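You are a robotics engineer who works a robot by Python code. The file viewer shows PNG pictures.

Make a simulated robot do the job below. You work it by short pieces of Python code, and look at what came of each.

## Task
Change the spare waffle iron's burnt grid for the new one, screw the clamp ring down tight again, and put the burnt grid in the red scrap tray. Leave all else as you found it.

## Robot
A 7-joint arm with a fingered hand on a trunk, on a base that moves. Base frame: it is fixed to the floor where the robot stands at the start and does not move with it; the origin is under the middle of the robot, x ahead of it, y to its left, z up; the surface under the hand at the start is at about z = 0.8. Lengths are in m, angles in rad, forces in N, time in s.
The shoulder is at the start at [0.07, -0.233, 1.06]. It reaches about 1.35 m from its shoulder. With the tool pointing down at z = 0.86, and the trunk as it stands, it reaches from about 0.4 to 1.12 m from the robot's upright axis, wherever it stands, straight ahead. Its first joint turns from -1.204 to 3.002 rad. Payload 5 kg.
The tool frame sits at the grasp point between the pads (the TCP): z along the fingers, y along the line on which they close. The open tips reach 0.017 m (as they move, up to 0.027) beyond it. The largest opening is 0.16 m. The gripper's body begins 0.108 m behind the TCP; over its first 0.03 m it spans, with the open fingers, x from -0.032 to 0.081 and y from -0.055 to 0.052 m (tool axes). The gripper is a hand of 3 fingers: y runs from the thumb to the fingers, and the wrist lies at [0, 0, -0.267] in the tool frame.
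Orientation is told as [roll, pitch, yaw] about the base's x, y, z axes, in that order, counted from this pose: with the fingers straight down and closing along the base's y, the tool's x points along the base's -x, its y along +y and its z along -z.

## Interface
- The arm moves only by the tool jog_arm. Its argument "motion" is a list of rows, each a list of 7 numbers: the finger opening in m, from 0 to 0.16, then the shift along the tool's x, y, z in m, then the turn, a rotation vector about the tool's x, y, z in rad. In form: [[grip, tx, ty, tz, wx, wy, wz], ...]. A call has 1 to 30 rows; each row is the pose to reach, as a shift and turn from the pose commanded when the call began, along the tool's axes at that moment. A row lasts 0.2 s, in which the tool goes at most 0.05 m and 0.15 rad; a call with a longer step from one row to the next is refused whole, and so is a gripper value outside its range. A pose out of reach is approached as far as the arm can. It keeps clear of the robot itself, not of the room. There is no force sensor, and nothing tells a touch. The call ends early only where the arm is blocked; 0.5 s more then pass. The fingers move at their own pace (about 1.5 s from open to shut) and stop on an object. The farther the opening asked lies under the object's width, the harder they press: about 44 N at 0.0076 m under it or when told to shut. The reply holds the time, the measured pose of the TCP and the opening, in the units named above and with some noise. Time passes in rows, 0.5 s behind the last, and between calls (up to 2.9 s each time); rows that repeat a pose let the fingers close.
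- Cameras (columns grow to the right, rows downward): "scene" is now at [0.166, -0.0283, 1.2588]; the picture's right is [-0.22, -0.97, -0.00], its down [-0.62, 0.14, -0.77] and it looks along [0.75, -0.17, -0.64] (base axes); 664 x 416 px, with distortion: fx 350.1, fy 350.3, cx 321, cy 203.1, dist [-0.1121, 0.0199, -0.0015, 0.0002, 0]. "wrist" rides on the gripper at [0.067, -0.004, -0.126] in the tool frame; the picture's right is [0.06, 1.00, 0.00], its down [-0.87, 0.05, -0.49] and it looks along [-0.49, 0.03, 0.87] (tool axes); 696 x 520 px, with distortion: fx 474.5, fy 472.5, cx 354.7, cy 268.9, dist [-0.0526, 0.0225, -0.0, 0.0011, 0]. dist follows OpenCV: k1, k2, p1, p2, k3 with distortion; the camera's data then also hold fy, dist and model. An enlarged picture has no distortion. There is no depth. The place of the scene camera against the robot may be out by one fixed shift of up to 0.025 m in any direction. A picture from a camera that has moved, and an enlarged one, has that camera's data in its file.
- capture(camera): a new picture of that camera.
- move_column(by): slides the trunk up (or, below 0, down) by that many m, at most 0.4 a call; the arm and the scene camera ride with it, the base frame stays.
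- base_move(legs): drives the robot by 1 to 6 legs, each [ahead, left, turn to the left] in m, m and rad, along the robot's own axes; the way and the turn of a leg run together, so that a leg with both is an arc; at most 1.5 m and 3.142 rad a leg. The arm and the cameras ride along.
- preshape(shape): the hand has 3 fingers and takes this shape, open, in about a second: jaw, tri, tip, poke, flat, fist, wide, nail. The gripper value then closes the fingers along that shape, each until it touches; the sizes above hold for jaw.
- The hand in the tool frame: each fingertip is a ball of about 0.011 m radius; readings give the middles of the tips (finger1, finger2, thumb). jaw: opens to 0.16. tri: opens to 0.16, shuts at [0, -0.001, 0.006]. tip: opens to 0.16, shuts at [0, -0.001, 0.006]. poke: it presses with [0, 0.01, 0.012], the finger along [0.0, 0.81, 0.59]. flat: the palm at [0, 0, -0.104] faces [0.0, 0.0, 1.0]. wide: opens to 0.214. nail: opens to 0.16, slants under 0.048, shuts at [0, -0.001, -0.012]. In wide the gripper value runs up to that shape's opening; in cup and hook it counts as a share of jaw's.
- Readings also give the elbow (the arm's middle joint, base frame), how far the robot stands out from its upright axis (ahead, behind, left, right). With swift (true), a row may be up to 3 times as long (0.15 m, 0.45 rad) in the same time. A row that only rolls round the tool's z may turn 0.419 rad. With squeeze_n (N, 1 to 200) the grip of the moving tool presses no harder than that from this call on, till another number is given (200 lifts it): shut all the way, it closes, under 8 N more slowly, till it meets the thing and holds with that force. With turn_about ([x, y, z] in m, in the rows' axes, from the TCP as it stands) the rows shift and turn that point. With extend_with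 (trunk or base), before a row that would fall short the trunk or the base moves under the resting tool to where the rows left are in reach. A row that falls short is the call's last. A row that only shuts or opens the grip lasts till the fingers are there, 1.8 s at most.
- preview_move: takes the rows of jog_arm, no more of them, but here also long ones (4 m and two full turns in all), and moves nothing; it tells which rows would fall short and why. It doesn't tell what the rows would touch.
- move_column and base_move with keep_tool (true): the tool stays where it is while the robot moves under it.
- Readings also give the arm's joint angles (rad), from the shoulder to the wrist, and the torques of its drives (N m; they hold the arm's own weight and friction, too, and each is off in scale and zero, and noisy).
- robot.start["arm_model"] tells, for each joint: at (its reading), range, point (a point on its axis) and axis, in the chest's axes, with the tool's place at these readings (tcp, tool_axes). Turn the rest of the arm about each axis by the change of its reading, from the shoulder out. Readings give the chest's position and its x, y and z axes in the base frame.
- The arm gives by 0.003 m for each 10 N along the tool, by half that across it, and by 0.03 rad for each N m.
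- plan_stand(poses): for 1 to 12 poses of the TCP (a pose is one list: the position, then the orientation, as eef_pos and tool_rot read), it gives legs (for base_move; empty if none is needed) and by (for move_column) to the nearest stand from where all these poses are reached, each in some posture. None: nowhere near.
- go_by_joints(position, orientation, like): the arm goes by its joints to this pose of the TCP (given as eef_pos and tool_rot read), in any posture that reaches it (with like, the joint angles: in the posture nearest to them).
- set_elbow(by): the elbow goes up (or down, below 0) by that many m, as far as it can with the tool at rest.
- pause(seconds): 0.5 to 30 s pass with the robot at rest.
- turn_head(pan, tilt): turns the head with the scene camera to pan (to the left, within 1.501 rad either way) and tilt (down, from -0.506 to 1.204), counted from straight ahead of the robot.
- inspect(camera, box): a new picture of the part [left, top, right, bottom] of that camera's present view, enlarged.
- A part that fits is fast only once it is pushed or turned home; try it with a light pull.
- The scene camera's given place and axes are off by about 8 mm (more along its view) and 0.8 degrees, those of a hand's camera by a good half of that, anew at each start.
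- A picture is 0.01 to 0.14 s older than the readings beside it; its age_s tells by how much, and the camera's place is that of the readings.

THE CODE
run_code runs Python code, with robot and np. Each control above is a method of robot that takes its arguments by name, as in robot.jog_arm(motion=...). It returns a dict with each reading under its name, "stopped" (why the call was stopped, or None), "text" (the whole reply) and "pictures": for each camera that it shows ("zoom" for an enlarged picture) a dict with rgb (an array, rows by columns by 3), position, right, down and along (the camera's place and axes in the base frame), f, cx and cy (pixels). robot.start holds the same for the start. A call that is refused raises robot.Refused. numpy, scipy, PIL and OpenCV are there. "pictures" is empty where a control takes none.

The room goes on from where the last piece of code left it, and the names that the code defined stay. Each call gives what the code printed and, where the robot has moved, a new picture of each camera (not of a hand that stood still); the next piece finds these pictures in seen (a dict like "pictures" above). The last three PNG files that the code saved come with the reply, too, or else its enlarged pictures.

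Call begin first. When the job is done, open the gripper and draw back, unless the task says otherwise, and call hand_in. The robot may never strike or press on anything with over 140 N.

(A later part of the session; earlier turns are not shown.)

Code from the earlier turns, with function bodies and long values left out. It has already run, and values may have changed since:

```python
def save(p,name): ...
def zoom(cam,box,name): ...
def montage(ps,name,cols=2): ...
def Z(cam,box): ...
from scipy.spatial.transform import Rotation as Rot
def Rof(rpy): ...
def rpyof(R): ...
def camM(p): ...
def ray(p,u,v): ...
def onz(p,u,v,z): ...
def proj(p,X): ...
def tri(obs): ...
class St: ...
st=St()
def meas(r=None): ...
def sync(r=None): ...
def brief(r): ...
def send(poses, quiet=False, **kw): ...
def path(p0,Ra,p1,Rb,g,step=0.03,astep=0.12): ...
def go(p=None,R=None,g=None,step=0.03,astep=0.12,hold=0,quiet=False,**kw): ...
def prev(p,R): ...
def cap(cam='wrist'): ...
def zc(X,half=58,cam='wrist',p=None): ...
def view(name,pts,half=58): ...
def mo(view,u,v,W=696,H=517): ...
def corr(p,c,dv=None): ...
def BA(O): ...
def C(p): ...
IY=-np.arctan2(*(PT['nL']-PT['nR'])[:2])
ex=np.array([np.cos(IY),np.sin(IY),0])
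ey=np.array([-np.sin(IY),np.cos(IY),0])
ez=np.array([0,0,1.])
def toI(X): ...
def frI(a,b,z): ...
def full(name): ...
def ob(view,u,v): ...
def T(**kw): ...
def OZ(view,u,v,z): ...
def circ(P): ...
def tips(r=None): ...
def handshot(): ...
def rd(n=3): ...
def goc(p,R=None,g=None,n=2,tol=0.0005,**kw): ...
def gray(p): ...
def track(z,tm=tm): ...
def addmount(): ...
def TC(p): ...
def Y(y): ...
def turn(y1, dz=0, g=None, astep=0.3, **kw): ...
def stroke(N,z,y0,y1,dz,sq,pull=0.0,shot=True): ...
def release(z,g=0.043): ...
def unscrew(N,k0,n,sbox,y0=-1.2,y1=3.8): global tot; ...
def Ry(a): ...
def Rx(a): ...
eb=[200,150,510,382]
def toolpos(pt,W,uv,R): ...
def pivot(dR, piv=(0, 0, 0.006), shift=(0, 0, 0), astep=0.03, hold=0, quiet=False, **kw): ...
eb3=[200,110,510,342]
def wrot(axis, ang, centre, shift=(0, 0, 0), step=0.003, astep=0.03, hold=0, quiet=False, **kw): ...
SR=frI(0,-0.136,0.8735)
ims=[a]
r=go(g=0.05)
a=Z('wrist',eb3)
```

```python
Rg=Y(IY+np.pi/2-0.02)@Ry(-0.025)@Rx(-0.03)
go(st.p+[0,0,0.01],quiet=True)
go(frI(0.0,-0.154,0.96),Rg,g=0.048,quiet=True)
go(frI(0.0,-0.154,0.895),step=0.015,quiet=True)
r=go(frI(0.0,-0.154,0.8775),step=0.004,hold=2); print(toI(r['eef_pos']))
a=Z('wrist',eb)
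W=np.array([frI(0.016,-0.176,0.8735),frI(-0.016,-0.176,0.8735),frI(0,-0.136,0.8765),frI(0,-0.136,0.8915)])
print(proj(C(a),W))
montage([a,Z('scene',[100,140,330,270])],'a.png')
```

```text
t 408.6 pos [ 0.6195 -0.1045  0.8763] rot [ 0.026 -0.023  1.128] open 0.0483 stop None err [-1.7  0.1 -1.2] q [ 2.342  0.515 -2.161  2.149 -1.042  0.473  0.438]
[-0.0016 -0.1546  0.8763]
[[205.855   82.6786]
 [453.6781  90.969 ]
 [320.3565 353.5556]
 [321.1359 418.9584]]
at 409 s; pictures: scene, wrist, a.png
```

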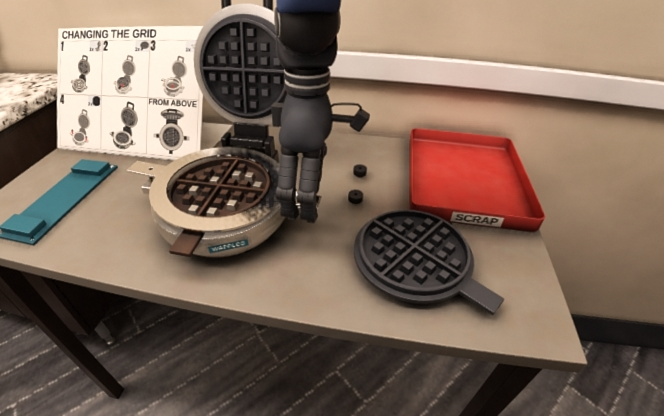

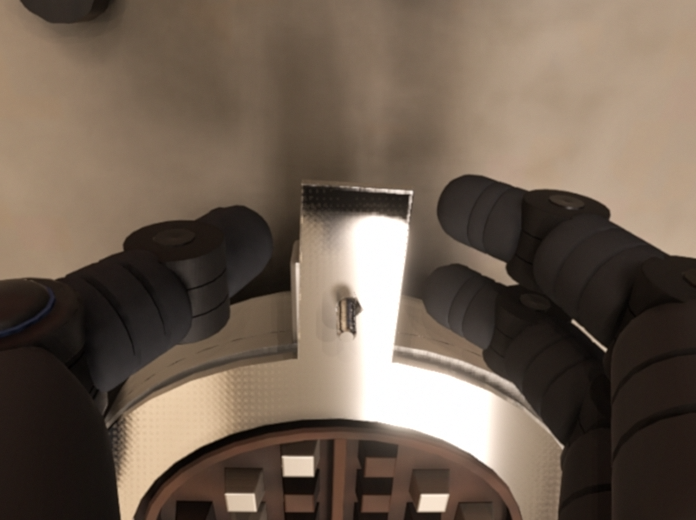

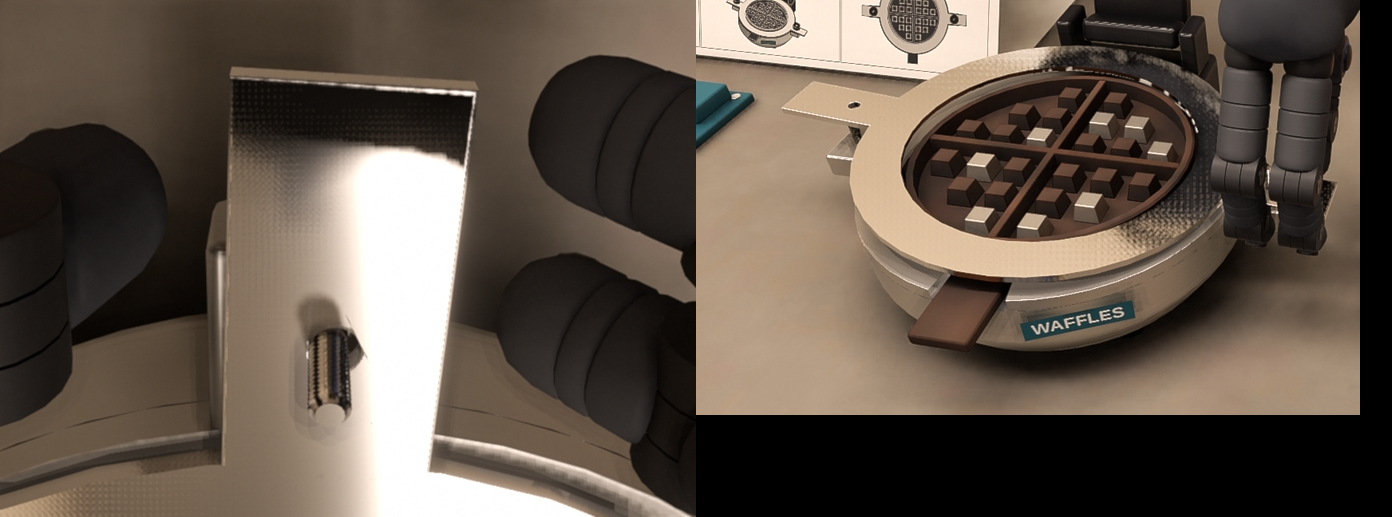

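```python
TL=frI(0,0.136,0.8915); TR=frI(0,-0.136,0.8915)
r=go(g=0.0,squeeze_n=8); print(toI(r['eef_pos']),tips().ravel(),r['joint torques'])
ims=[Z('wrist',eb)]; sc=[]
r=wrot(ex,-0.024,TL,hold=1); print(tips().ravel(),r['joint torques']); ims.append(Z('wrist',eb)); sc.append(Z('scene',[100,140,330,270]))
if r['opening']>0.022:
    r=go(g=0.0,squeeze_n=14,hold=2,quiet=True)
    r=wrot(ex,-0.03,TL,hold=1); print(tips().ravel(),r['joint torques']); ims.append(Z('wrist',eb)); sc.append(Z('scene',[100,140,330,270]))
if r['opening']>0.022:
    r=wrot(ex,-0.03,TL,hold=1); print(tips().ravel(),r['joint torques']); ims.append(Z('wrist',eb)); sc.append(Z('scene',[100,140,330,270]))
montage(ims,'a.png'); montage(sc+[Z('scene',[115,150,185,194])],'b.png')
```

```text
t 409.9 pos [ 0.6195 -0.1045  0.8766] rot [ 0.029 -0.022  1.125] open 0.0312 stop None err [-1.7  0.1 -0.9] q [ 2.342  0.515 -2.161  2.149 -1.042  0.473  0.438]
[-0.0016 -0.1546  0.8766] [ 0.0158  0.0254  0.0061 -0.0142  0.027   0.0054 -0.0003 -0.0282  0.0048] [39.67, -4.27, 9.56, -10.55, -0.5, -0.14, -0.19]
t 411.1 pos [ 0.621  -0.1052  0.8848] rot [ 0.031 -0.001  1.126] open 0.0275 stop None err [-0.1 -0.4  0.3] q [ 2.354  0.497 -2.166  2.133 -1.052  0.504  0.433]
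[ 0.0153  0.0239  0.0059 -0.0147  0.0227  0.0055  0.0002 -0.0263  0.0053] [41.15, -4.66, 9.42, -11.55, -0.73, 0.03, -0.25]
t 413.0 pos [ 0.6204 -0.1063  0.8921] rot [0.03  0.025 1.127] open 0.0266 stop None err [-0.7 -1.4 -1.1] q [ 2.365  0.482 -2.164  2.122 -1.073  0.531  0.426]
[ 0.0153  0.0239  0.0059 -0.0147  0.0227  0.0055  0.0002 -0.0263  0.0053] [40.65, -2.22, 9.18, -9.73, -1.44, 0.04, -0.26]
t 413.9 pos [ 0.621  -0.1075  0.9007] rot [0.027 0.055 1.122] open 0.0273 stop None err [-0.1 -2.8 -1.2] q [ 2.375  0.461 -2.162  2.107 -1.098  0.56   0.421]
[ 0.015   0.0228  0.0065 -0.0147  0.0227  0.0055  0.0002 -0.0263  0.0053] [41.46, -3.12, 9.48, -10.84, -0.83, 0.03, -0.21]
at 414 s; pictures: scene, wrist, a.png, b.png
```

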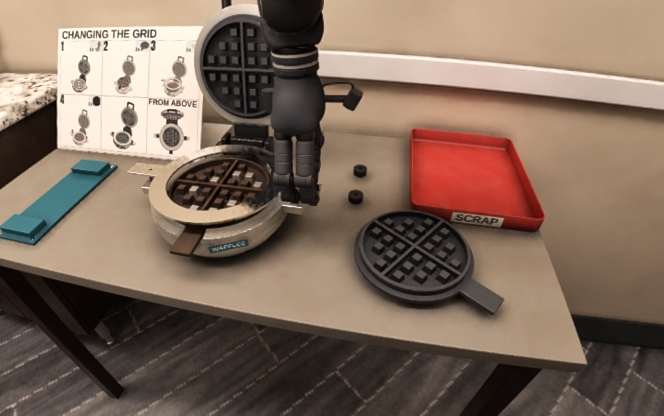

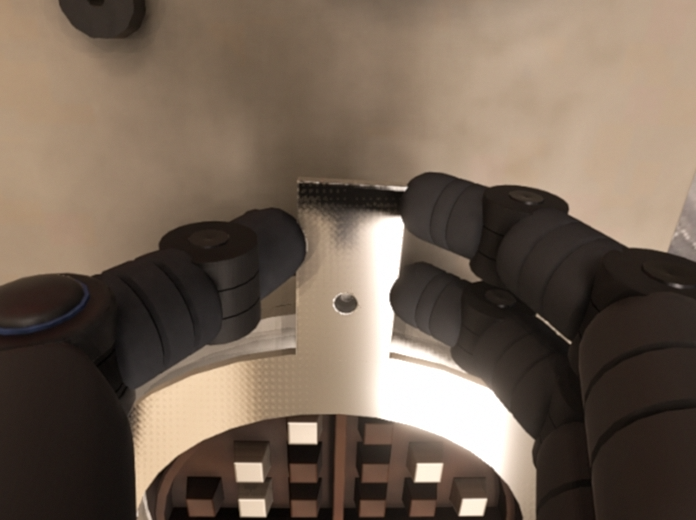

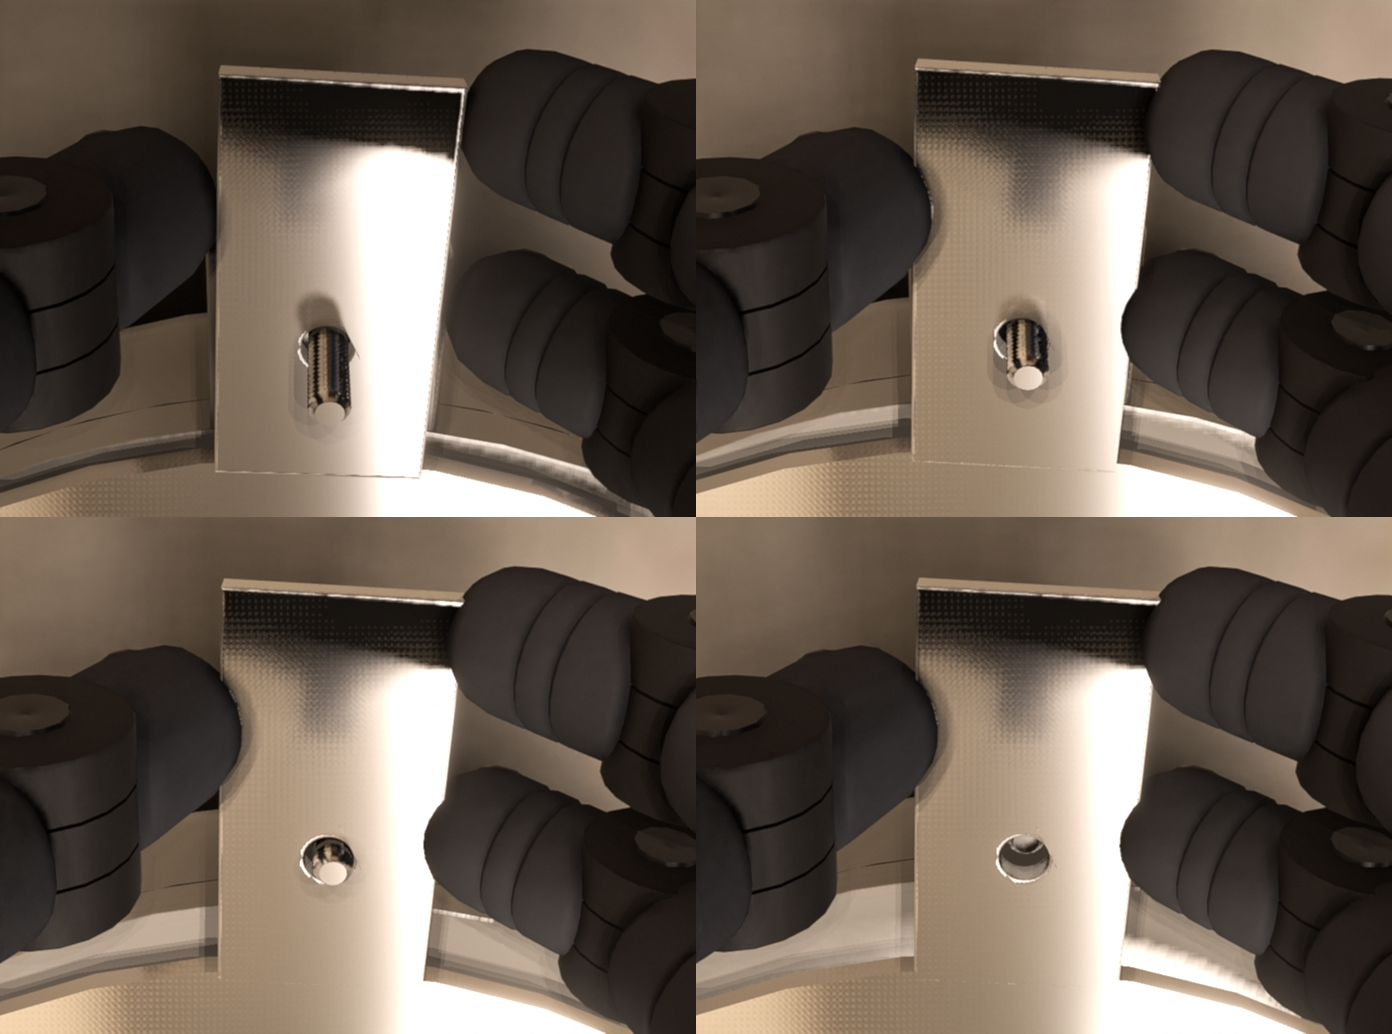

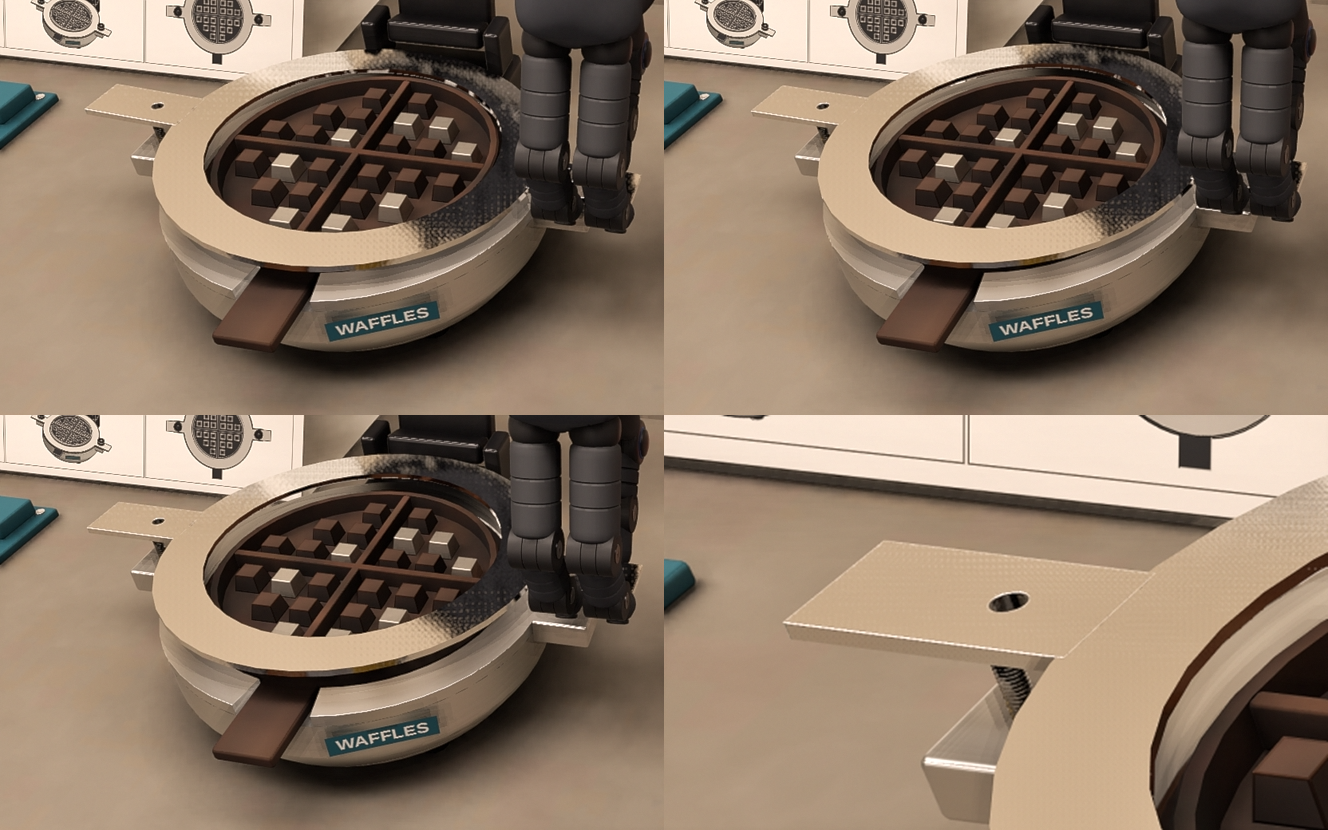

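```python
wrot(ex,-0.005,TL,quiet=True)
r=go(st.p-0.010*ey,step=0.003,quiet=True)
r=wrot(ez,0.02,st.p.copy(),shift=-0.015*ey,hold=1); print(tips().ravel(),r['joint torques'])
big=[100,140,350,270]; lb2=[115,148,195,198]
ims=[Z('wrist',eb)]; sc=[Z('scene',big),Z('scene',lb2)]
r=go(g=0.0,squeeze_n=200,hold=4); print(tips().ravel(),r['joint torques']); ims.append(Z('wrist',eb))
if r['opening']>0.022:
    r=pivot([0,-0.03,0],astep=0.015); print(tips().ravel(),r['joint torques']); sc.append(Z('scene',lb2)); ims.append(Z('wrist',eb))
    r=robot.pause(seconds=2); sc.append(Z('scene',lb2)); ims.append(Z('wrist',eb))
montage(ims,'a.png'); montage(sc,'b.png')
```

```text
t 416.9 pos [ 0.6091 -0.1298  0.9026] rot [0.03  0.061 1.146] open 0.0272 stop None err [-1.7 -2.4 -0.7] q [ 2.4    0.499 -2.183  2.14  -1.105  0.56   0.38 ]
[ 0.015   0.0228  0.0065 -0.0147  0.0227  0.0055  0.0002 -0.0249  0.005 ] [39.21, -3.84, 9.21, -10.56, -1.08, 0.19, -0.3]
t 418.0 pos [ 0.6091 -0.1296  0.9026] rot [0.03  0.061 1.146] open 0.0266 stop None err [-1.7 -2.2 -0.7] q [ 2.398  0.497 -2.183  2.14  -1.105  0.56   0.38 ]
[ 0.015   0.0228  0.0065 -0.0153  0.0225  0.0061 -0.0008 -0.0235  0.0041] [39.41, -5.5, 9.47, -11.14, -0.85, 0.07, -0.49]
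t 418.7 pos [ 0.6072 -0.1271  0.9029] rot [0.028 0.037 1.145] open 0.0264 stop None err [-3.5  0.5 -0.4] q [ 2.398  0.513 -2.176  2.15  -1.093  0.546  0.391]
[ 0.015   0.0228  0.0065 -0.0153  0.0225  0.0061 -0.0008 -0.0235  0.0041] [39.03, -4.5, 8.74, -11.22, -0.78, -0.03, -0.31]
at 421 s; pictures: scene, wrist, a.png, b.png
```

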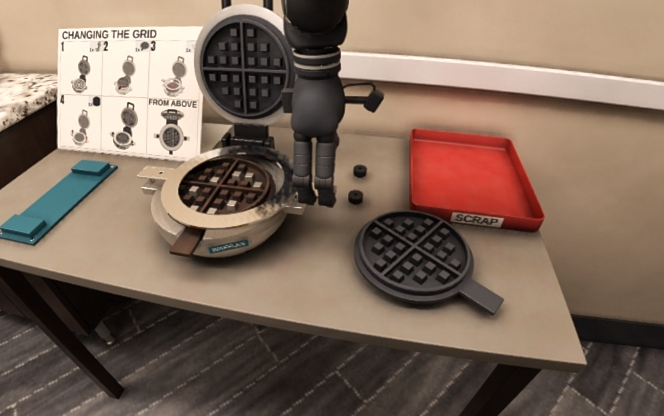

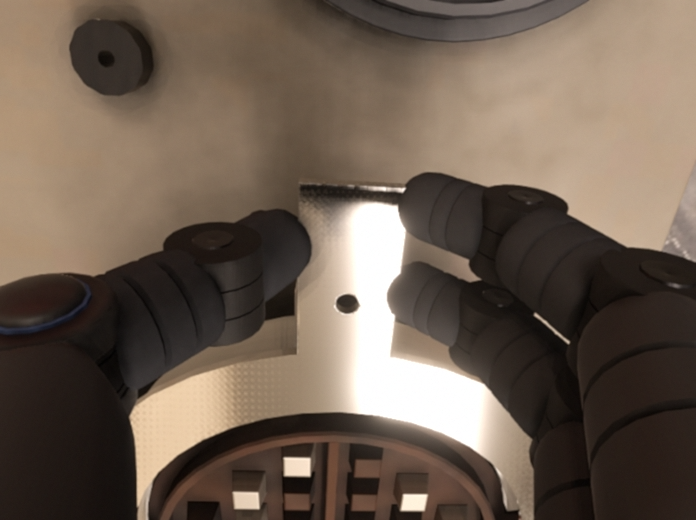

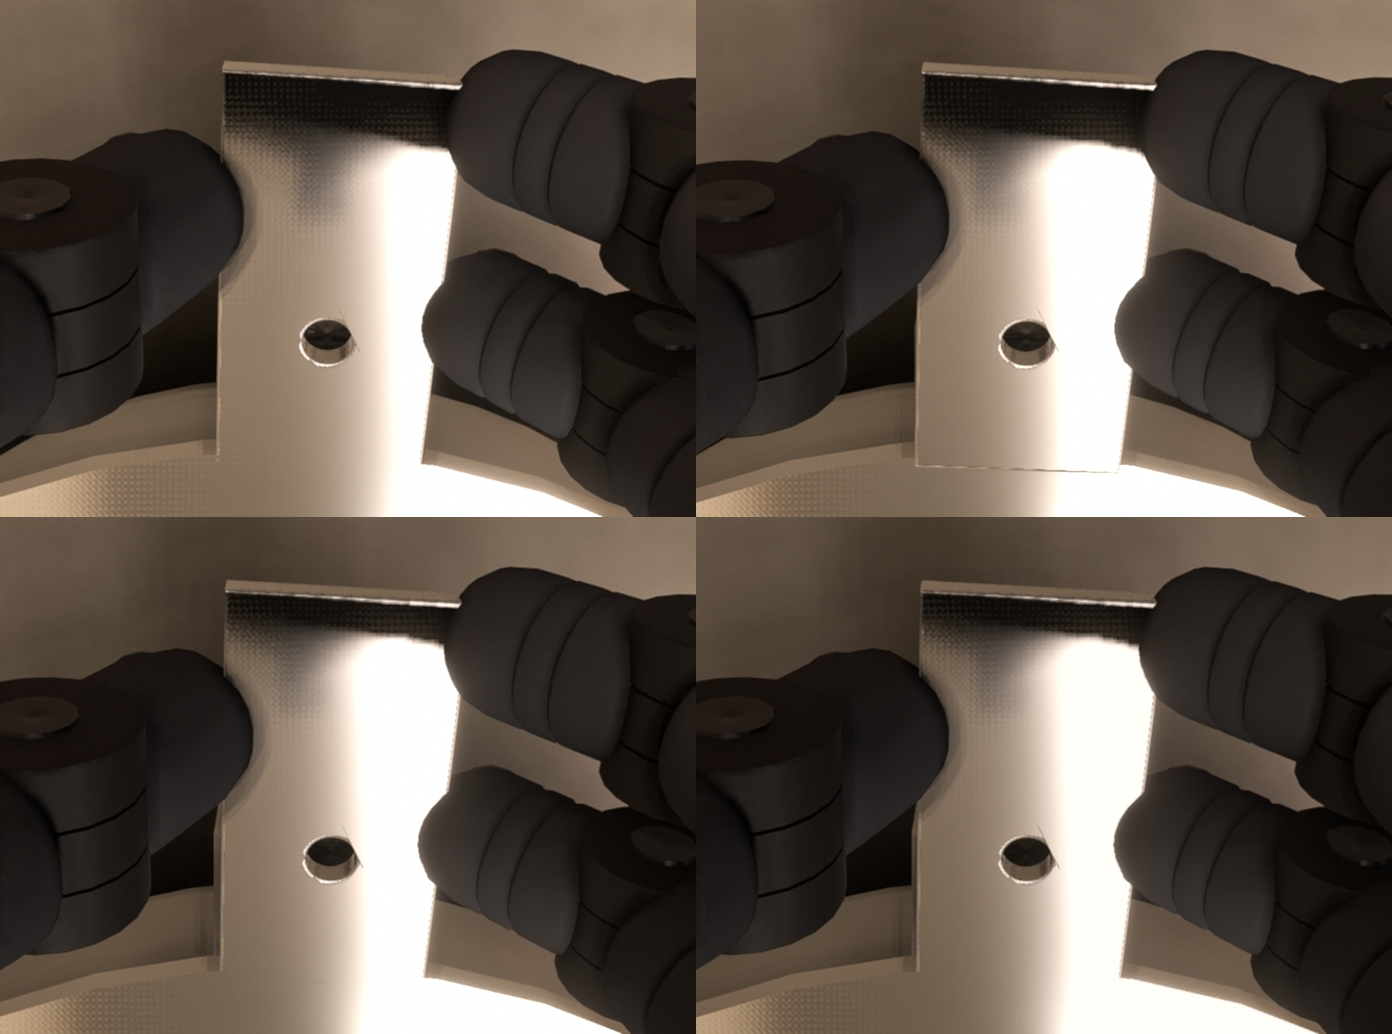

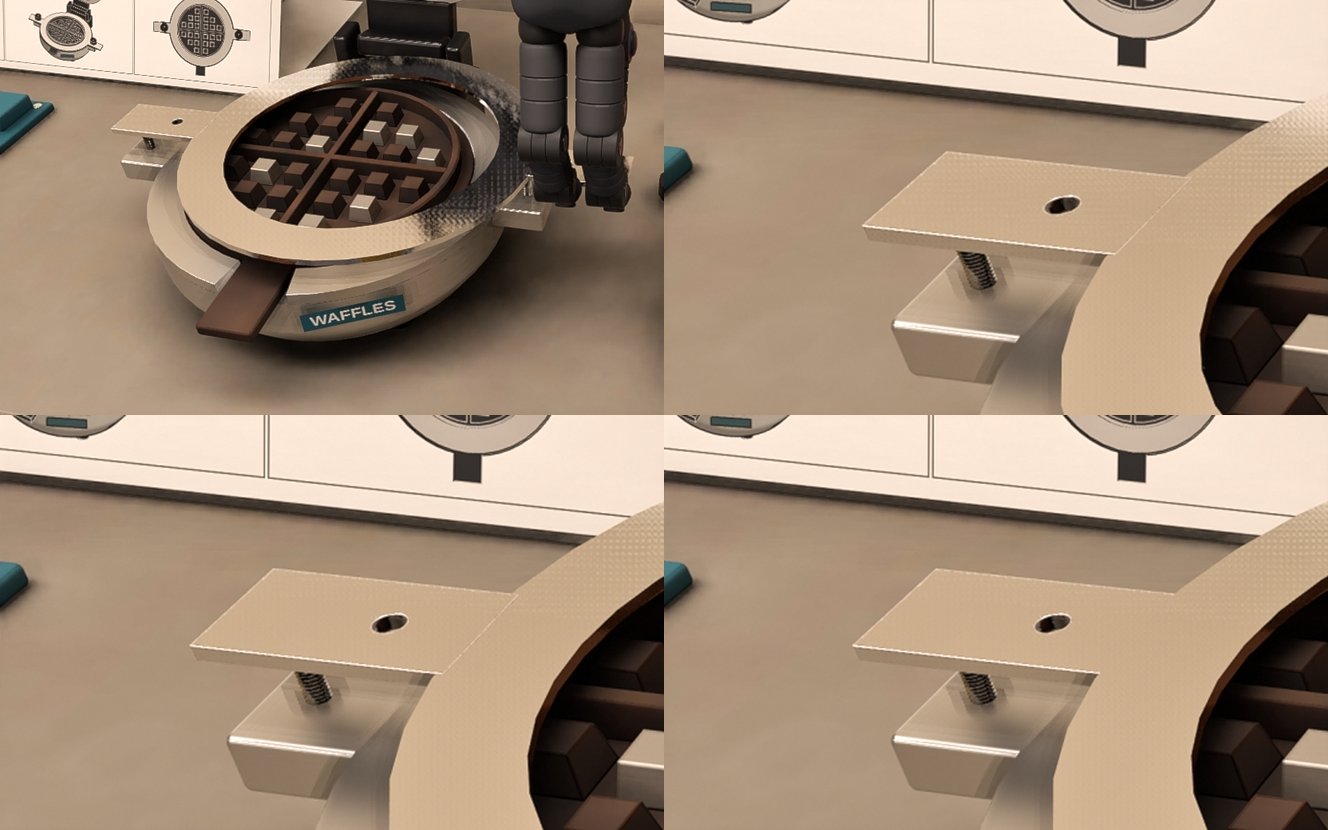

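```python
z=sc[3]
b=toI(onz(z,982-664,699-415,0.8715)); print('stud base seen',b); bias=b-np.array([0,0.136,0.8715])
for n,(u,v) in dict(LF=(853-664,646-415),LB=(937-664,569-415),hole=(1052-664,623-415)).items(): print(n,toI(onz(z,u,v,0.8955))-bias)
a=ims[3]
for n,(u,v) in dict(RB=(921-696,590-517),hole=(1025-696,859-517),rootB=(917-696,971-517),rootF=(1121-696,977-517)).items(): print(n,toI(onz(C(a),u,v,0.9005)))
print(toI(st.p),toI(meas()[0]))
```

```text
stud base seen [0.012  0.1534 0.8715]
LF [-0.0151  0.152   0.8955]
LB [0.0188 0.1519 0.8955]
hole [0.003  0.1108 0.8955]
RB [ 0.015  -0.2038  0.9005]
hole [-0.0003 -0.1646  0.9005]
rootB [ 0.0152 -0.1439  0.9005]
rootF [-0.0162 -0.1439  0.9005]
[-0.     -0.1793  0.9033] [-0.0034 -0.1803  0.9029]
at 421 s; pictures: none, as the robot has not moved
```

```python
go(g=0.0,squeeze_n=12,hold=2,quiet=True)
pivot([0,0.015,0],shift=-0.003*ez,hold=1)
for k in range(2):
    r=wrot(ex,0.005,TL,hold=1); print(tips().ravel(),r['joint torques'])
r=go(g=0.05); a=Z('wrist',eb); s=Z('scene',big)
go(st.p+[0,0,0.06],step=0.01)
zs=full('M'); montage(zs,'b.png')
montage([a,s,Z('scene',big)],'a.png')
```

```text
t 422.4 pos [ 0.6096 -0.1281  0.8989] rot [0.028 0.046 1.144] open 0.0263 stop None err [-1.2 -0.6 -1.4] q [ 2.393  0.508 -2.178  2.149 -1.096  0.545  0.393]
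t 422.9 pos [ 0.6092 -0.1285  0.8994] rot [0.028 0.044 1.144] open 0.0259 stop None err [-1.6 -1.   0.6] q [ 2.391  0.508 -2.178  2.147 -1.096  0.543  0.391]
[ 0.015   0.0228  0.0065 -0.0152  0.0228  0.0057 -0.0005 -0.0262  0.0054] [39.02, -5.01, 8.19, -10.14, -0.8, -0.13, -0.26]
t 423.4 pos [ 0.6086 -0.1269  0.8975] rot [0.026 0.045 1.143] open 0.0263 stop None err [-2.1  0.7  0.3] q [ 2.389  0.508 -2.176  2.149 -1.096  0.541  0.393]
[ 0.015   0.0228  0.0065 -0.0152  0.0228  0.0057 -0.0005 -0.0262  0.0054] [36.86, -5.63, 8.39, -9.04, -0.47, 0.19, 0.06]
t 424.6 pos [ 0.6094 -0.128   0.897 ] rot [0.029 0.038 1.145] open 0.0486 stop None err [-1.3 -0.4 -0.2] q [ 2.386  0.513 -2.176  2.15  -1.091  0.536  0.393]
t 426.5 pos [ 0.6082 -0.1278  0.9572] rot [0.029 0.035 1.142] open 0.0489 stop None err [-2.5 -0.2  0. ] q [ 2.471  0.51  -2.164  2.115 -1.122  0.644  0.358]
at 427 s; pictures: scene, wrist, b.png, a.png
```

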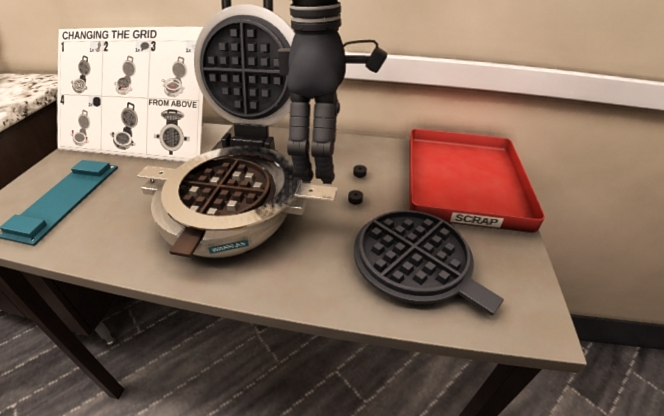

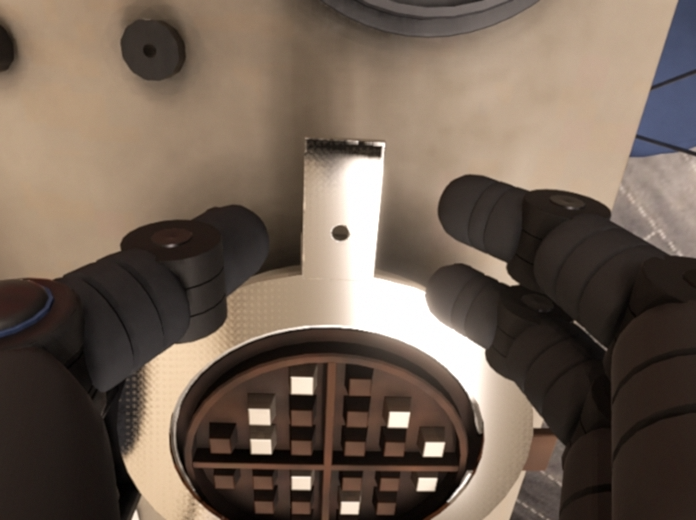

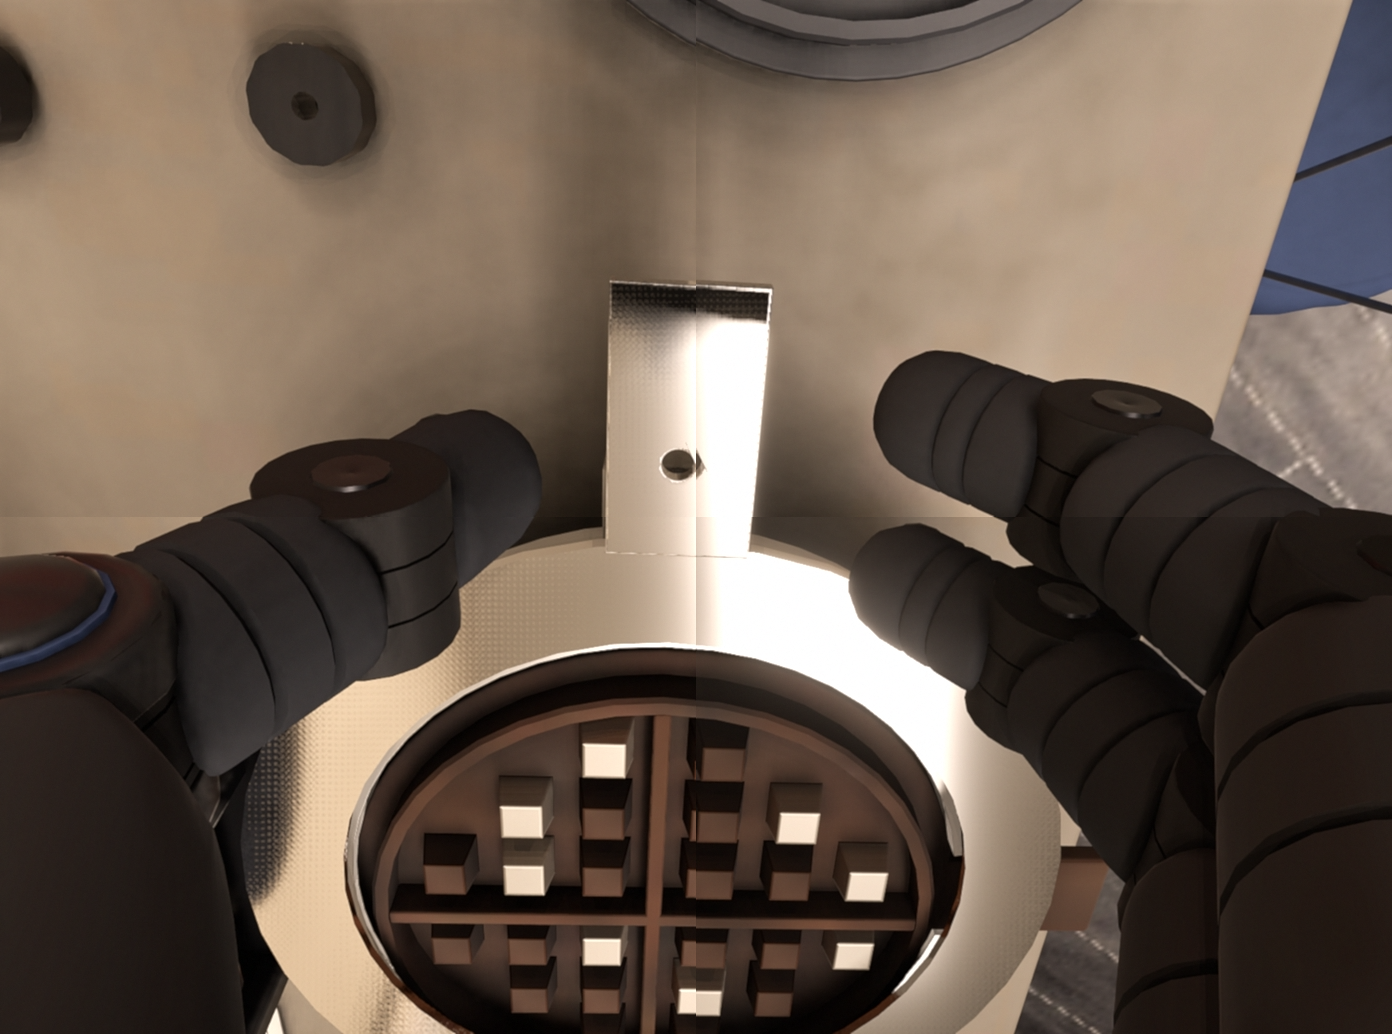

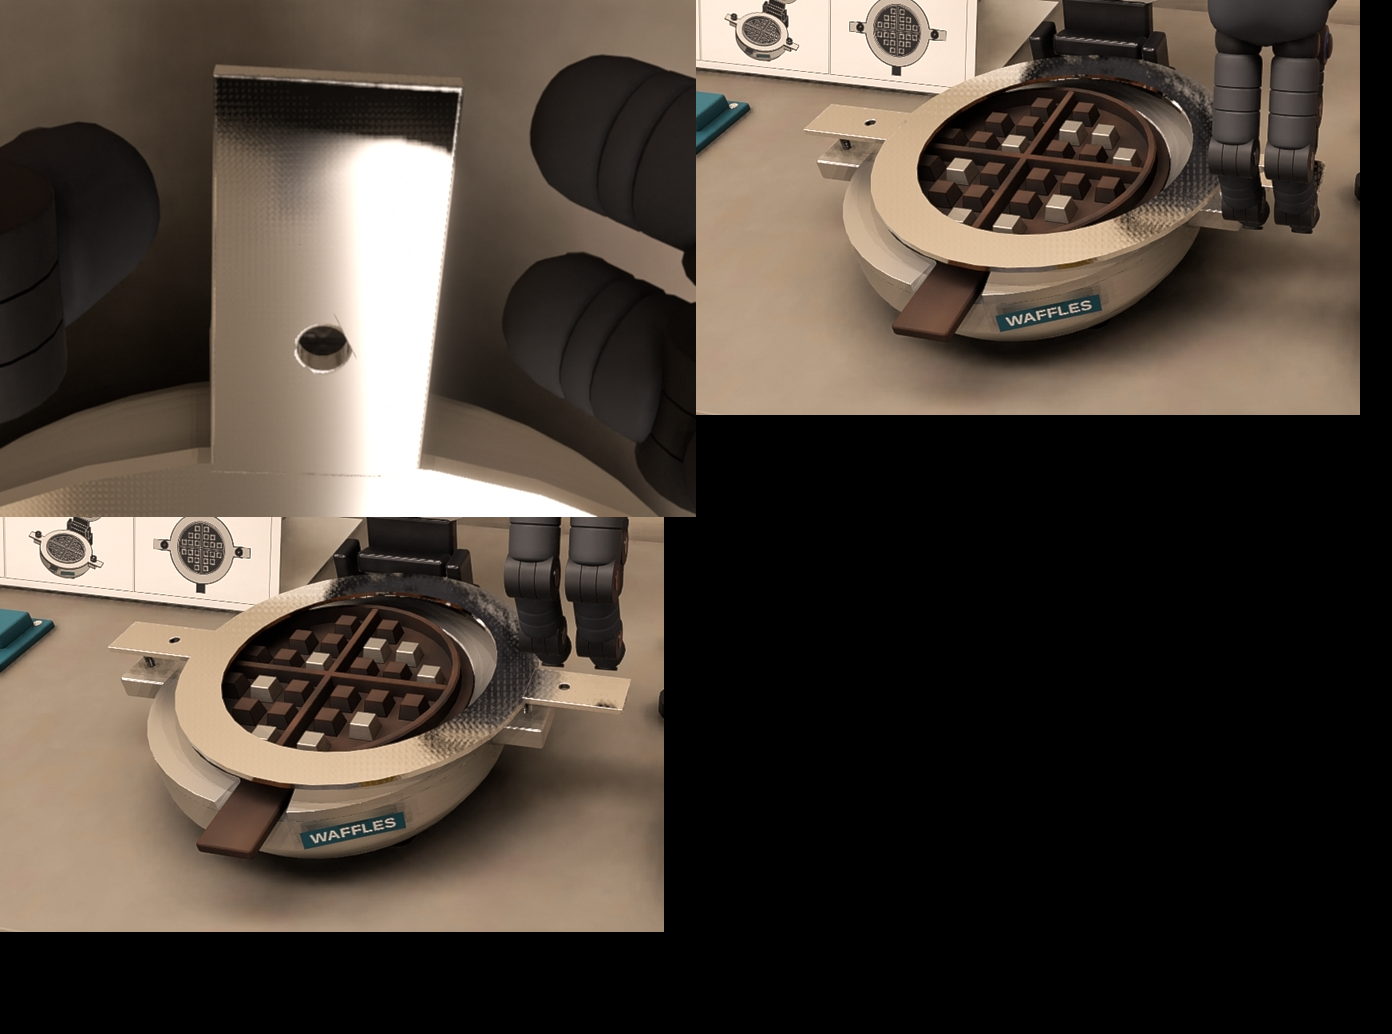

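```python
print('earend',toI(OZ('M',611,283,0.8955)),toI(OZ('M',772,290,0.8955)),'hole',toI(OZ('M',678,465,0.8955)))
c,rr,res=circ([OZ('M',u,v,0.8955) for u,v in [(660,643),(344,865),(963,860),(440,703),(880,716)]]); print(toI([*c,0]),rr,res)
go(g=0.102,quiet=True)
Rl=Y(IY)@Rx(0.01)
go(frI(-0.0005,-0.158,0.957),Rl,quiet=True)
r=go(frI(-0.0005,-0.158,0.918),step=0.01,hold=2); print(toI(r['eef_pos']),tips())
wb=[90,110,620,400]
a=Z('wrist',wb); montage([a,Z('scene',[240,140,360,225])],'a.png')
```

```text
earend [ 0.0153 -0.2006  0.8955] [-0.0159 -0.2007  0.8955] hole [-0.0002 -0.1613  0.8955]
[ 0.0007 -0.0256  0.    ] 0.08776044282542707 [ 0.0003 -0.0002  0.0004  0.0003 -0.0007]
t 432.6 pos [ 0.6195 -0.1083  0.9179] rot [-0.007  0.004 -0.422] open 0.1003 stop None err [ 0.4 -0.3 -0.1] q [ 2.328  0.534 -2.047  2.128 -1.189  0.515  1.957]
[-0.     -0.1581  0.9179] [[ 0.0152  0.0607  0.0056]
 [-0.0148  0.0619  0.0068]
 [ 0.0001 -0.0624  0.0052]]
at 433 s; pictures: scene, wrist, a.png
```

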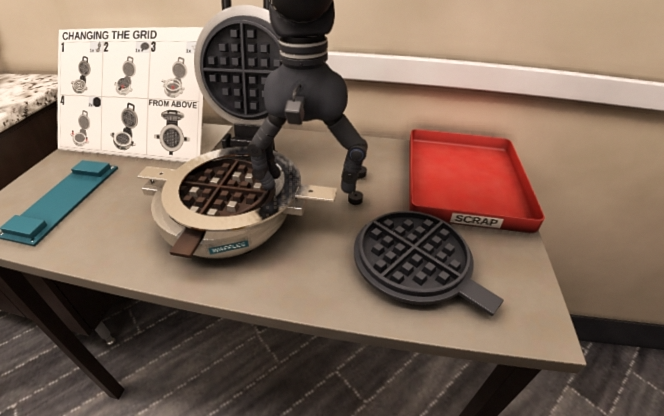

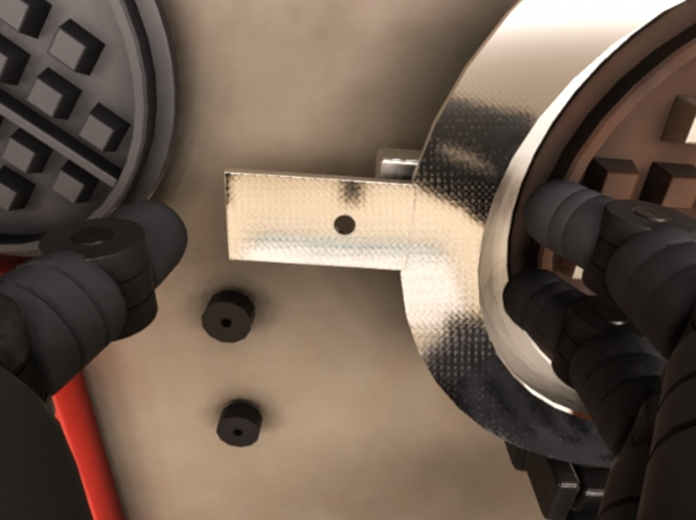

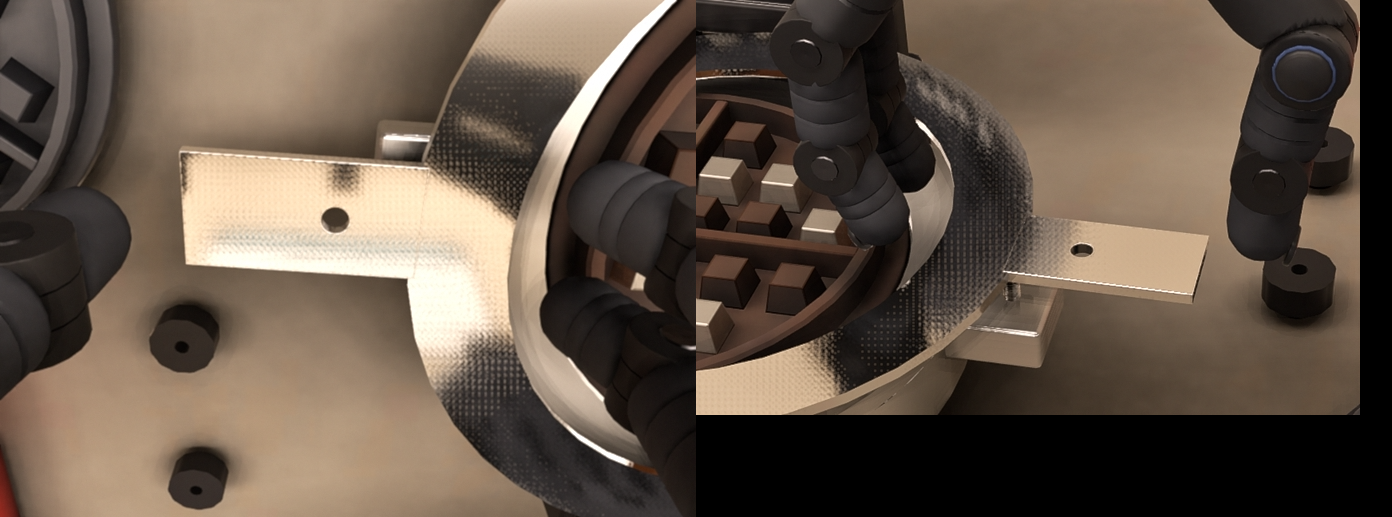

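```python
for n,(u,v) in dict(F=(180,152),B=(186,264),hole=(335,219),inner=(513,235)).items(): print(n,toI(onz(C(a),u,v,0.8955)))
r=go(frI(-0.0005,-0.157,0.897),step=0.005,hold=2); print(toI(r['eef_pos']),tips().ravel(),r['joint torques'])
ims=[Z('wrist',wb)]
r=go(g=0.0,squeeze_n=8); r=go(hold=2); print(tips().ravel(),r['joint torques'])
ims.append(Z('wrist',wb))
if r['opening']>0.07:
    r=go(g=0.0,squeeze_n=25,hold=4); print(tips().ravel(),r['joint torques']); ims.append(Z('wrist',wb))
montage(ims+[Z('scene',big)],'a.png')
```

```text
F [-0.0165 -0.1995  0.8955]
B [ 0.015  -0.1999  0.8955]
hole [-0.0011 -0.1602  0.8955]
inner [ 0.0002 -0.1128  0.8955]
t 434.1 pos [ 0.6204 -0.1066  0.8963] rot [-0.007  0.004 -0.422] open 0.1003 stop None err [ 0.9  0.5 -0.7] q [ 2.304  0.525 -2.063  2.135 -1.166  0.48   1.969]
[ 0.0001 -0.1562  0.8963] [ 0.0152  0.0607  0.0056 -0.0148  0.0619  0.0068  0.0001 -0.0624  0.0052] [41.98, -3.1, 10.77, -9.83, -0.63, -0.02, -0.02]
t 435.9 pos [ 0.6204 -0.1066  0.8959] rot [-0.007  0.004 -0.422] open 0.0826 stop None err [ 0.9  0.5 -1.1] q [ 2.304  0.525 -2.063  2.135 -1.166  0.48   1.97 ]
t 436.5 pos [ 0.6203 -0.1066  0.8959] rot [-0.007  0.004 -0.422] open 0.0821 stop None err [ 0.8  0.5 -1.1] q [ 2.304  0.525 -2.063  2.135 -1.166  0.48   1.97 ]
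[ 0.0159  0.0494  0.0064 -0.0142  0.0493  0.0065 -0.0003 -0.0554  0.0044] [41.77, -3.24, 10.11, -10.94, -0.78, -0.04, -0.28]
t 437.6 pos [ 0.6205 -0.1056  0.8957] rot [-0.01   0.004 -0.424] open 0.0801 stop None err [ 1.   1.5 -1.3] q [ 2.304  0.522 -2.065  2.133 -1.168  0.482  1.97 ]
[ 0.015   0.049   0.0056 -0.0146  0.049   0.0067  0.0004 -0.0536  0.0037] [41.8, -3.8, 9.66, -10.97, -0.79, -0.26, -0.02]
at 438 s; pictures: scene, wrist, a.png
```

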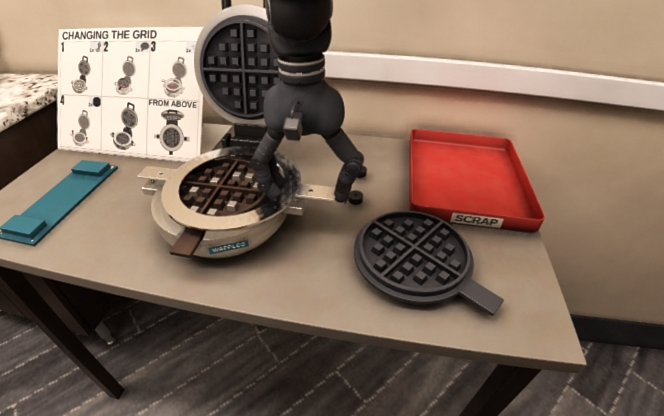

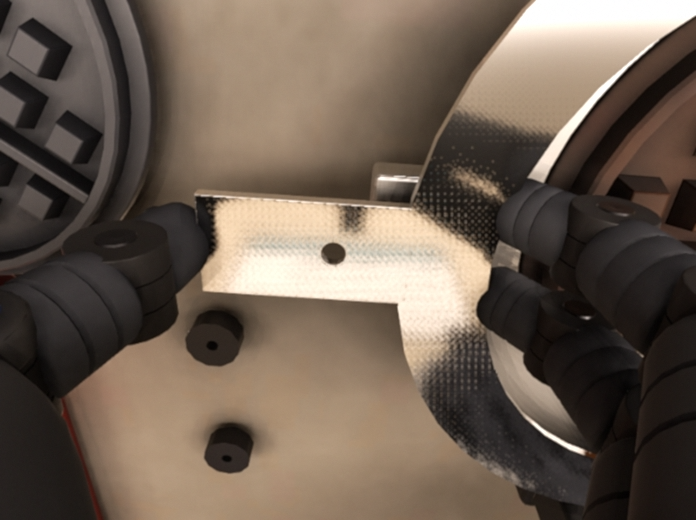

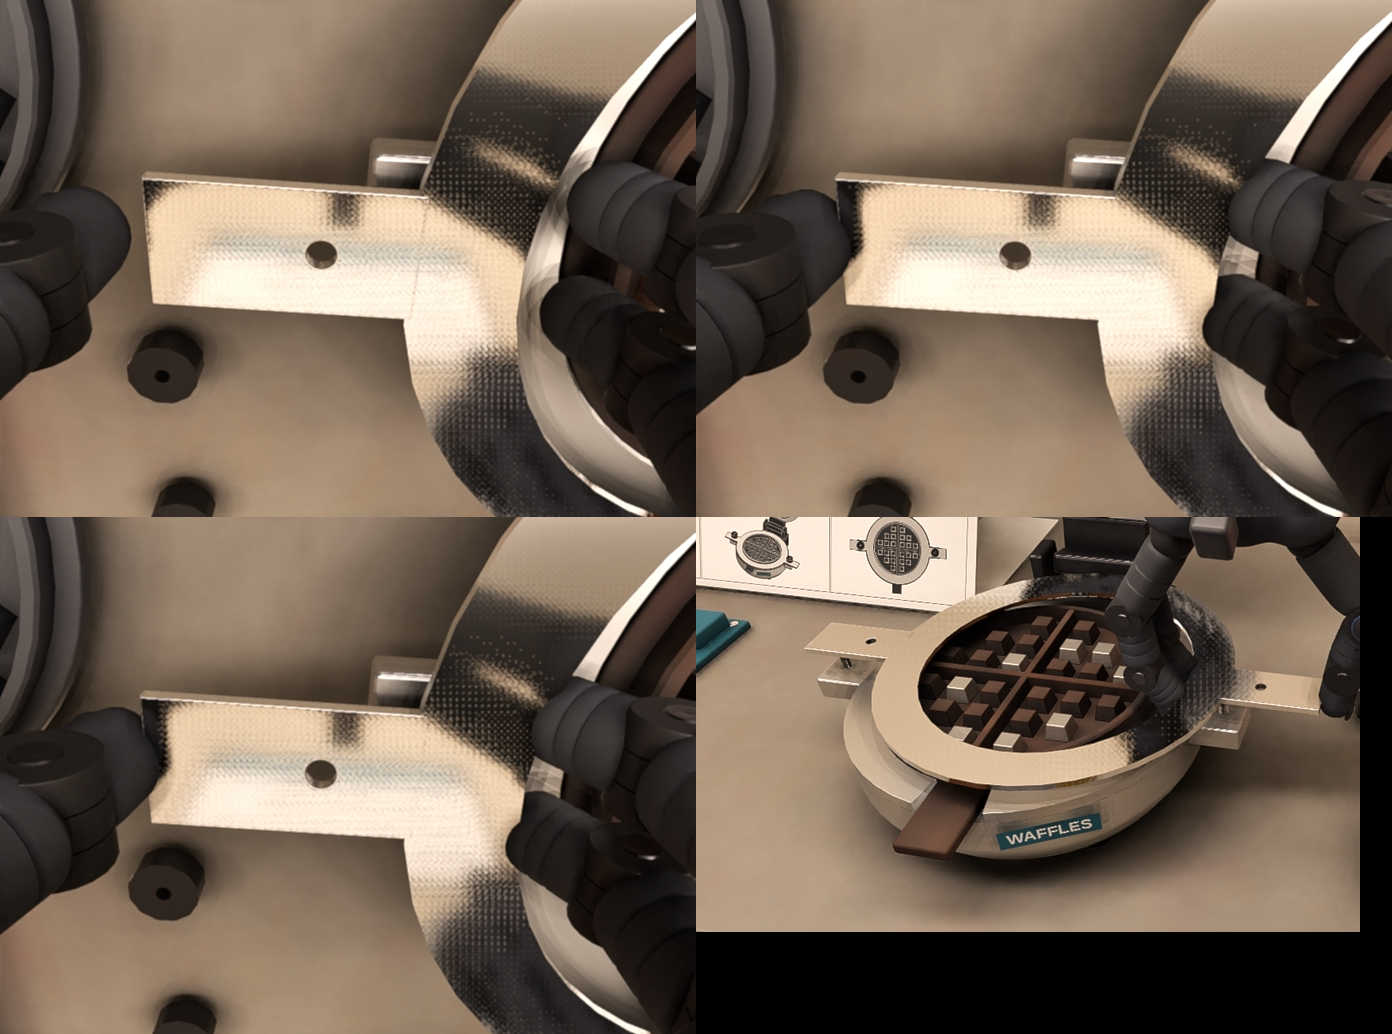

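```python
r=go(g=0.0,squeeze_n=32,hold=2,quiet=True)
r=go(st.p+[0,0,0.010],step=0.003); print(tips().ravel(),r['joint torques'])
sc=[Z('scene',lb2)]; ims=[Z('wrist',wb)]
for k in range(2):
    r=robot.pause(seconds=3); st.last=r; sc.append(Z('scene',lb2)); ims.append(Z('wrist',wb)); print(tips().ravel(),r['joint torques'])
montage(sc+[Z('scene',big)],'b.png'); montage(ims,'a.png')
```

```text
t 439.6 pos [ 0.6192 -0.1069  0.9072] rot [-0.017  0.004 -0.423] open 0.0795 stop None err [-0.3  0.2  0.2] q [ 2.316  0.522 -2.056  2.129 -1.182  0.501  1.965]
[ 0.015   0.049   0.0056 -0.0146  0.049   0.0067  0.0004 -0.0536  0.0037] [42.1, -3.19, 11.0, -10.83, -0.65, 0.04, 0.03]
[ 0.015   0.049   0.0056 -0.0146  0.049   0.0067  0.0004 -0.0536  0.0037] [41.5, -2.68, 10.49, -10.38, -0.59, -0.08, -0.15]
[ 0.015   0.049   0.0056 -0.0146  0.049   0.0067  0.0004 -0.0536  0.0037] [42.03, -3.37, 10.75, -11.32, -0.52, -0.14, -0.2]
at 446 s; pictures: scene, wrist, b.png, a.png
```

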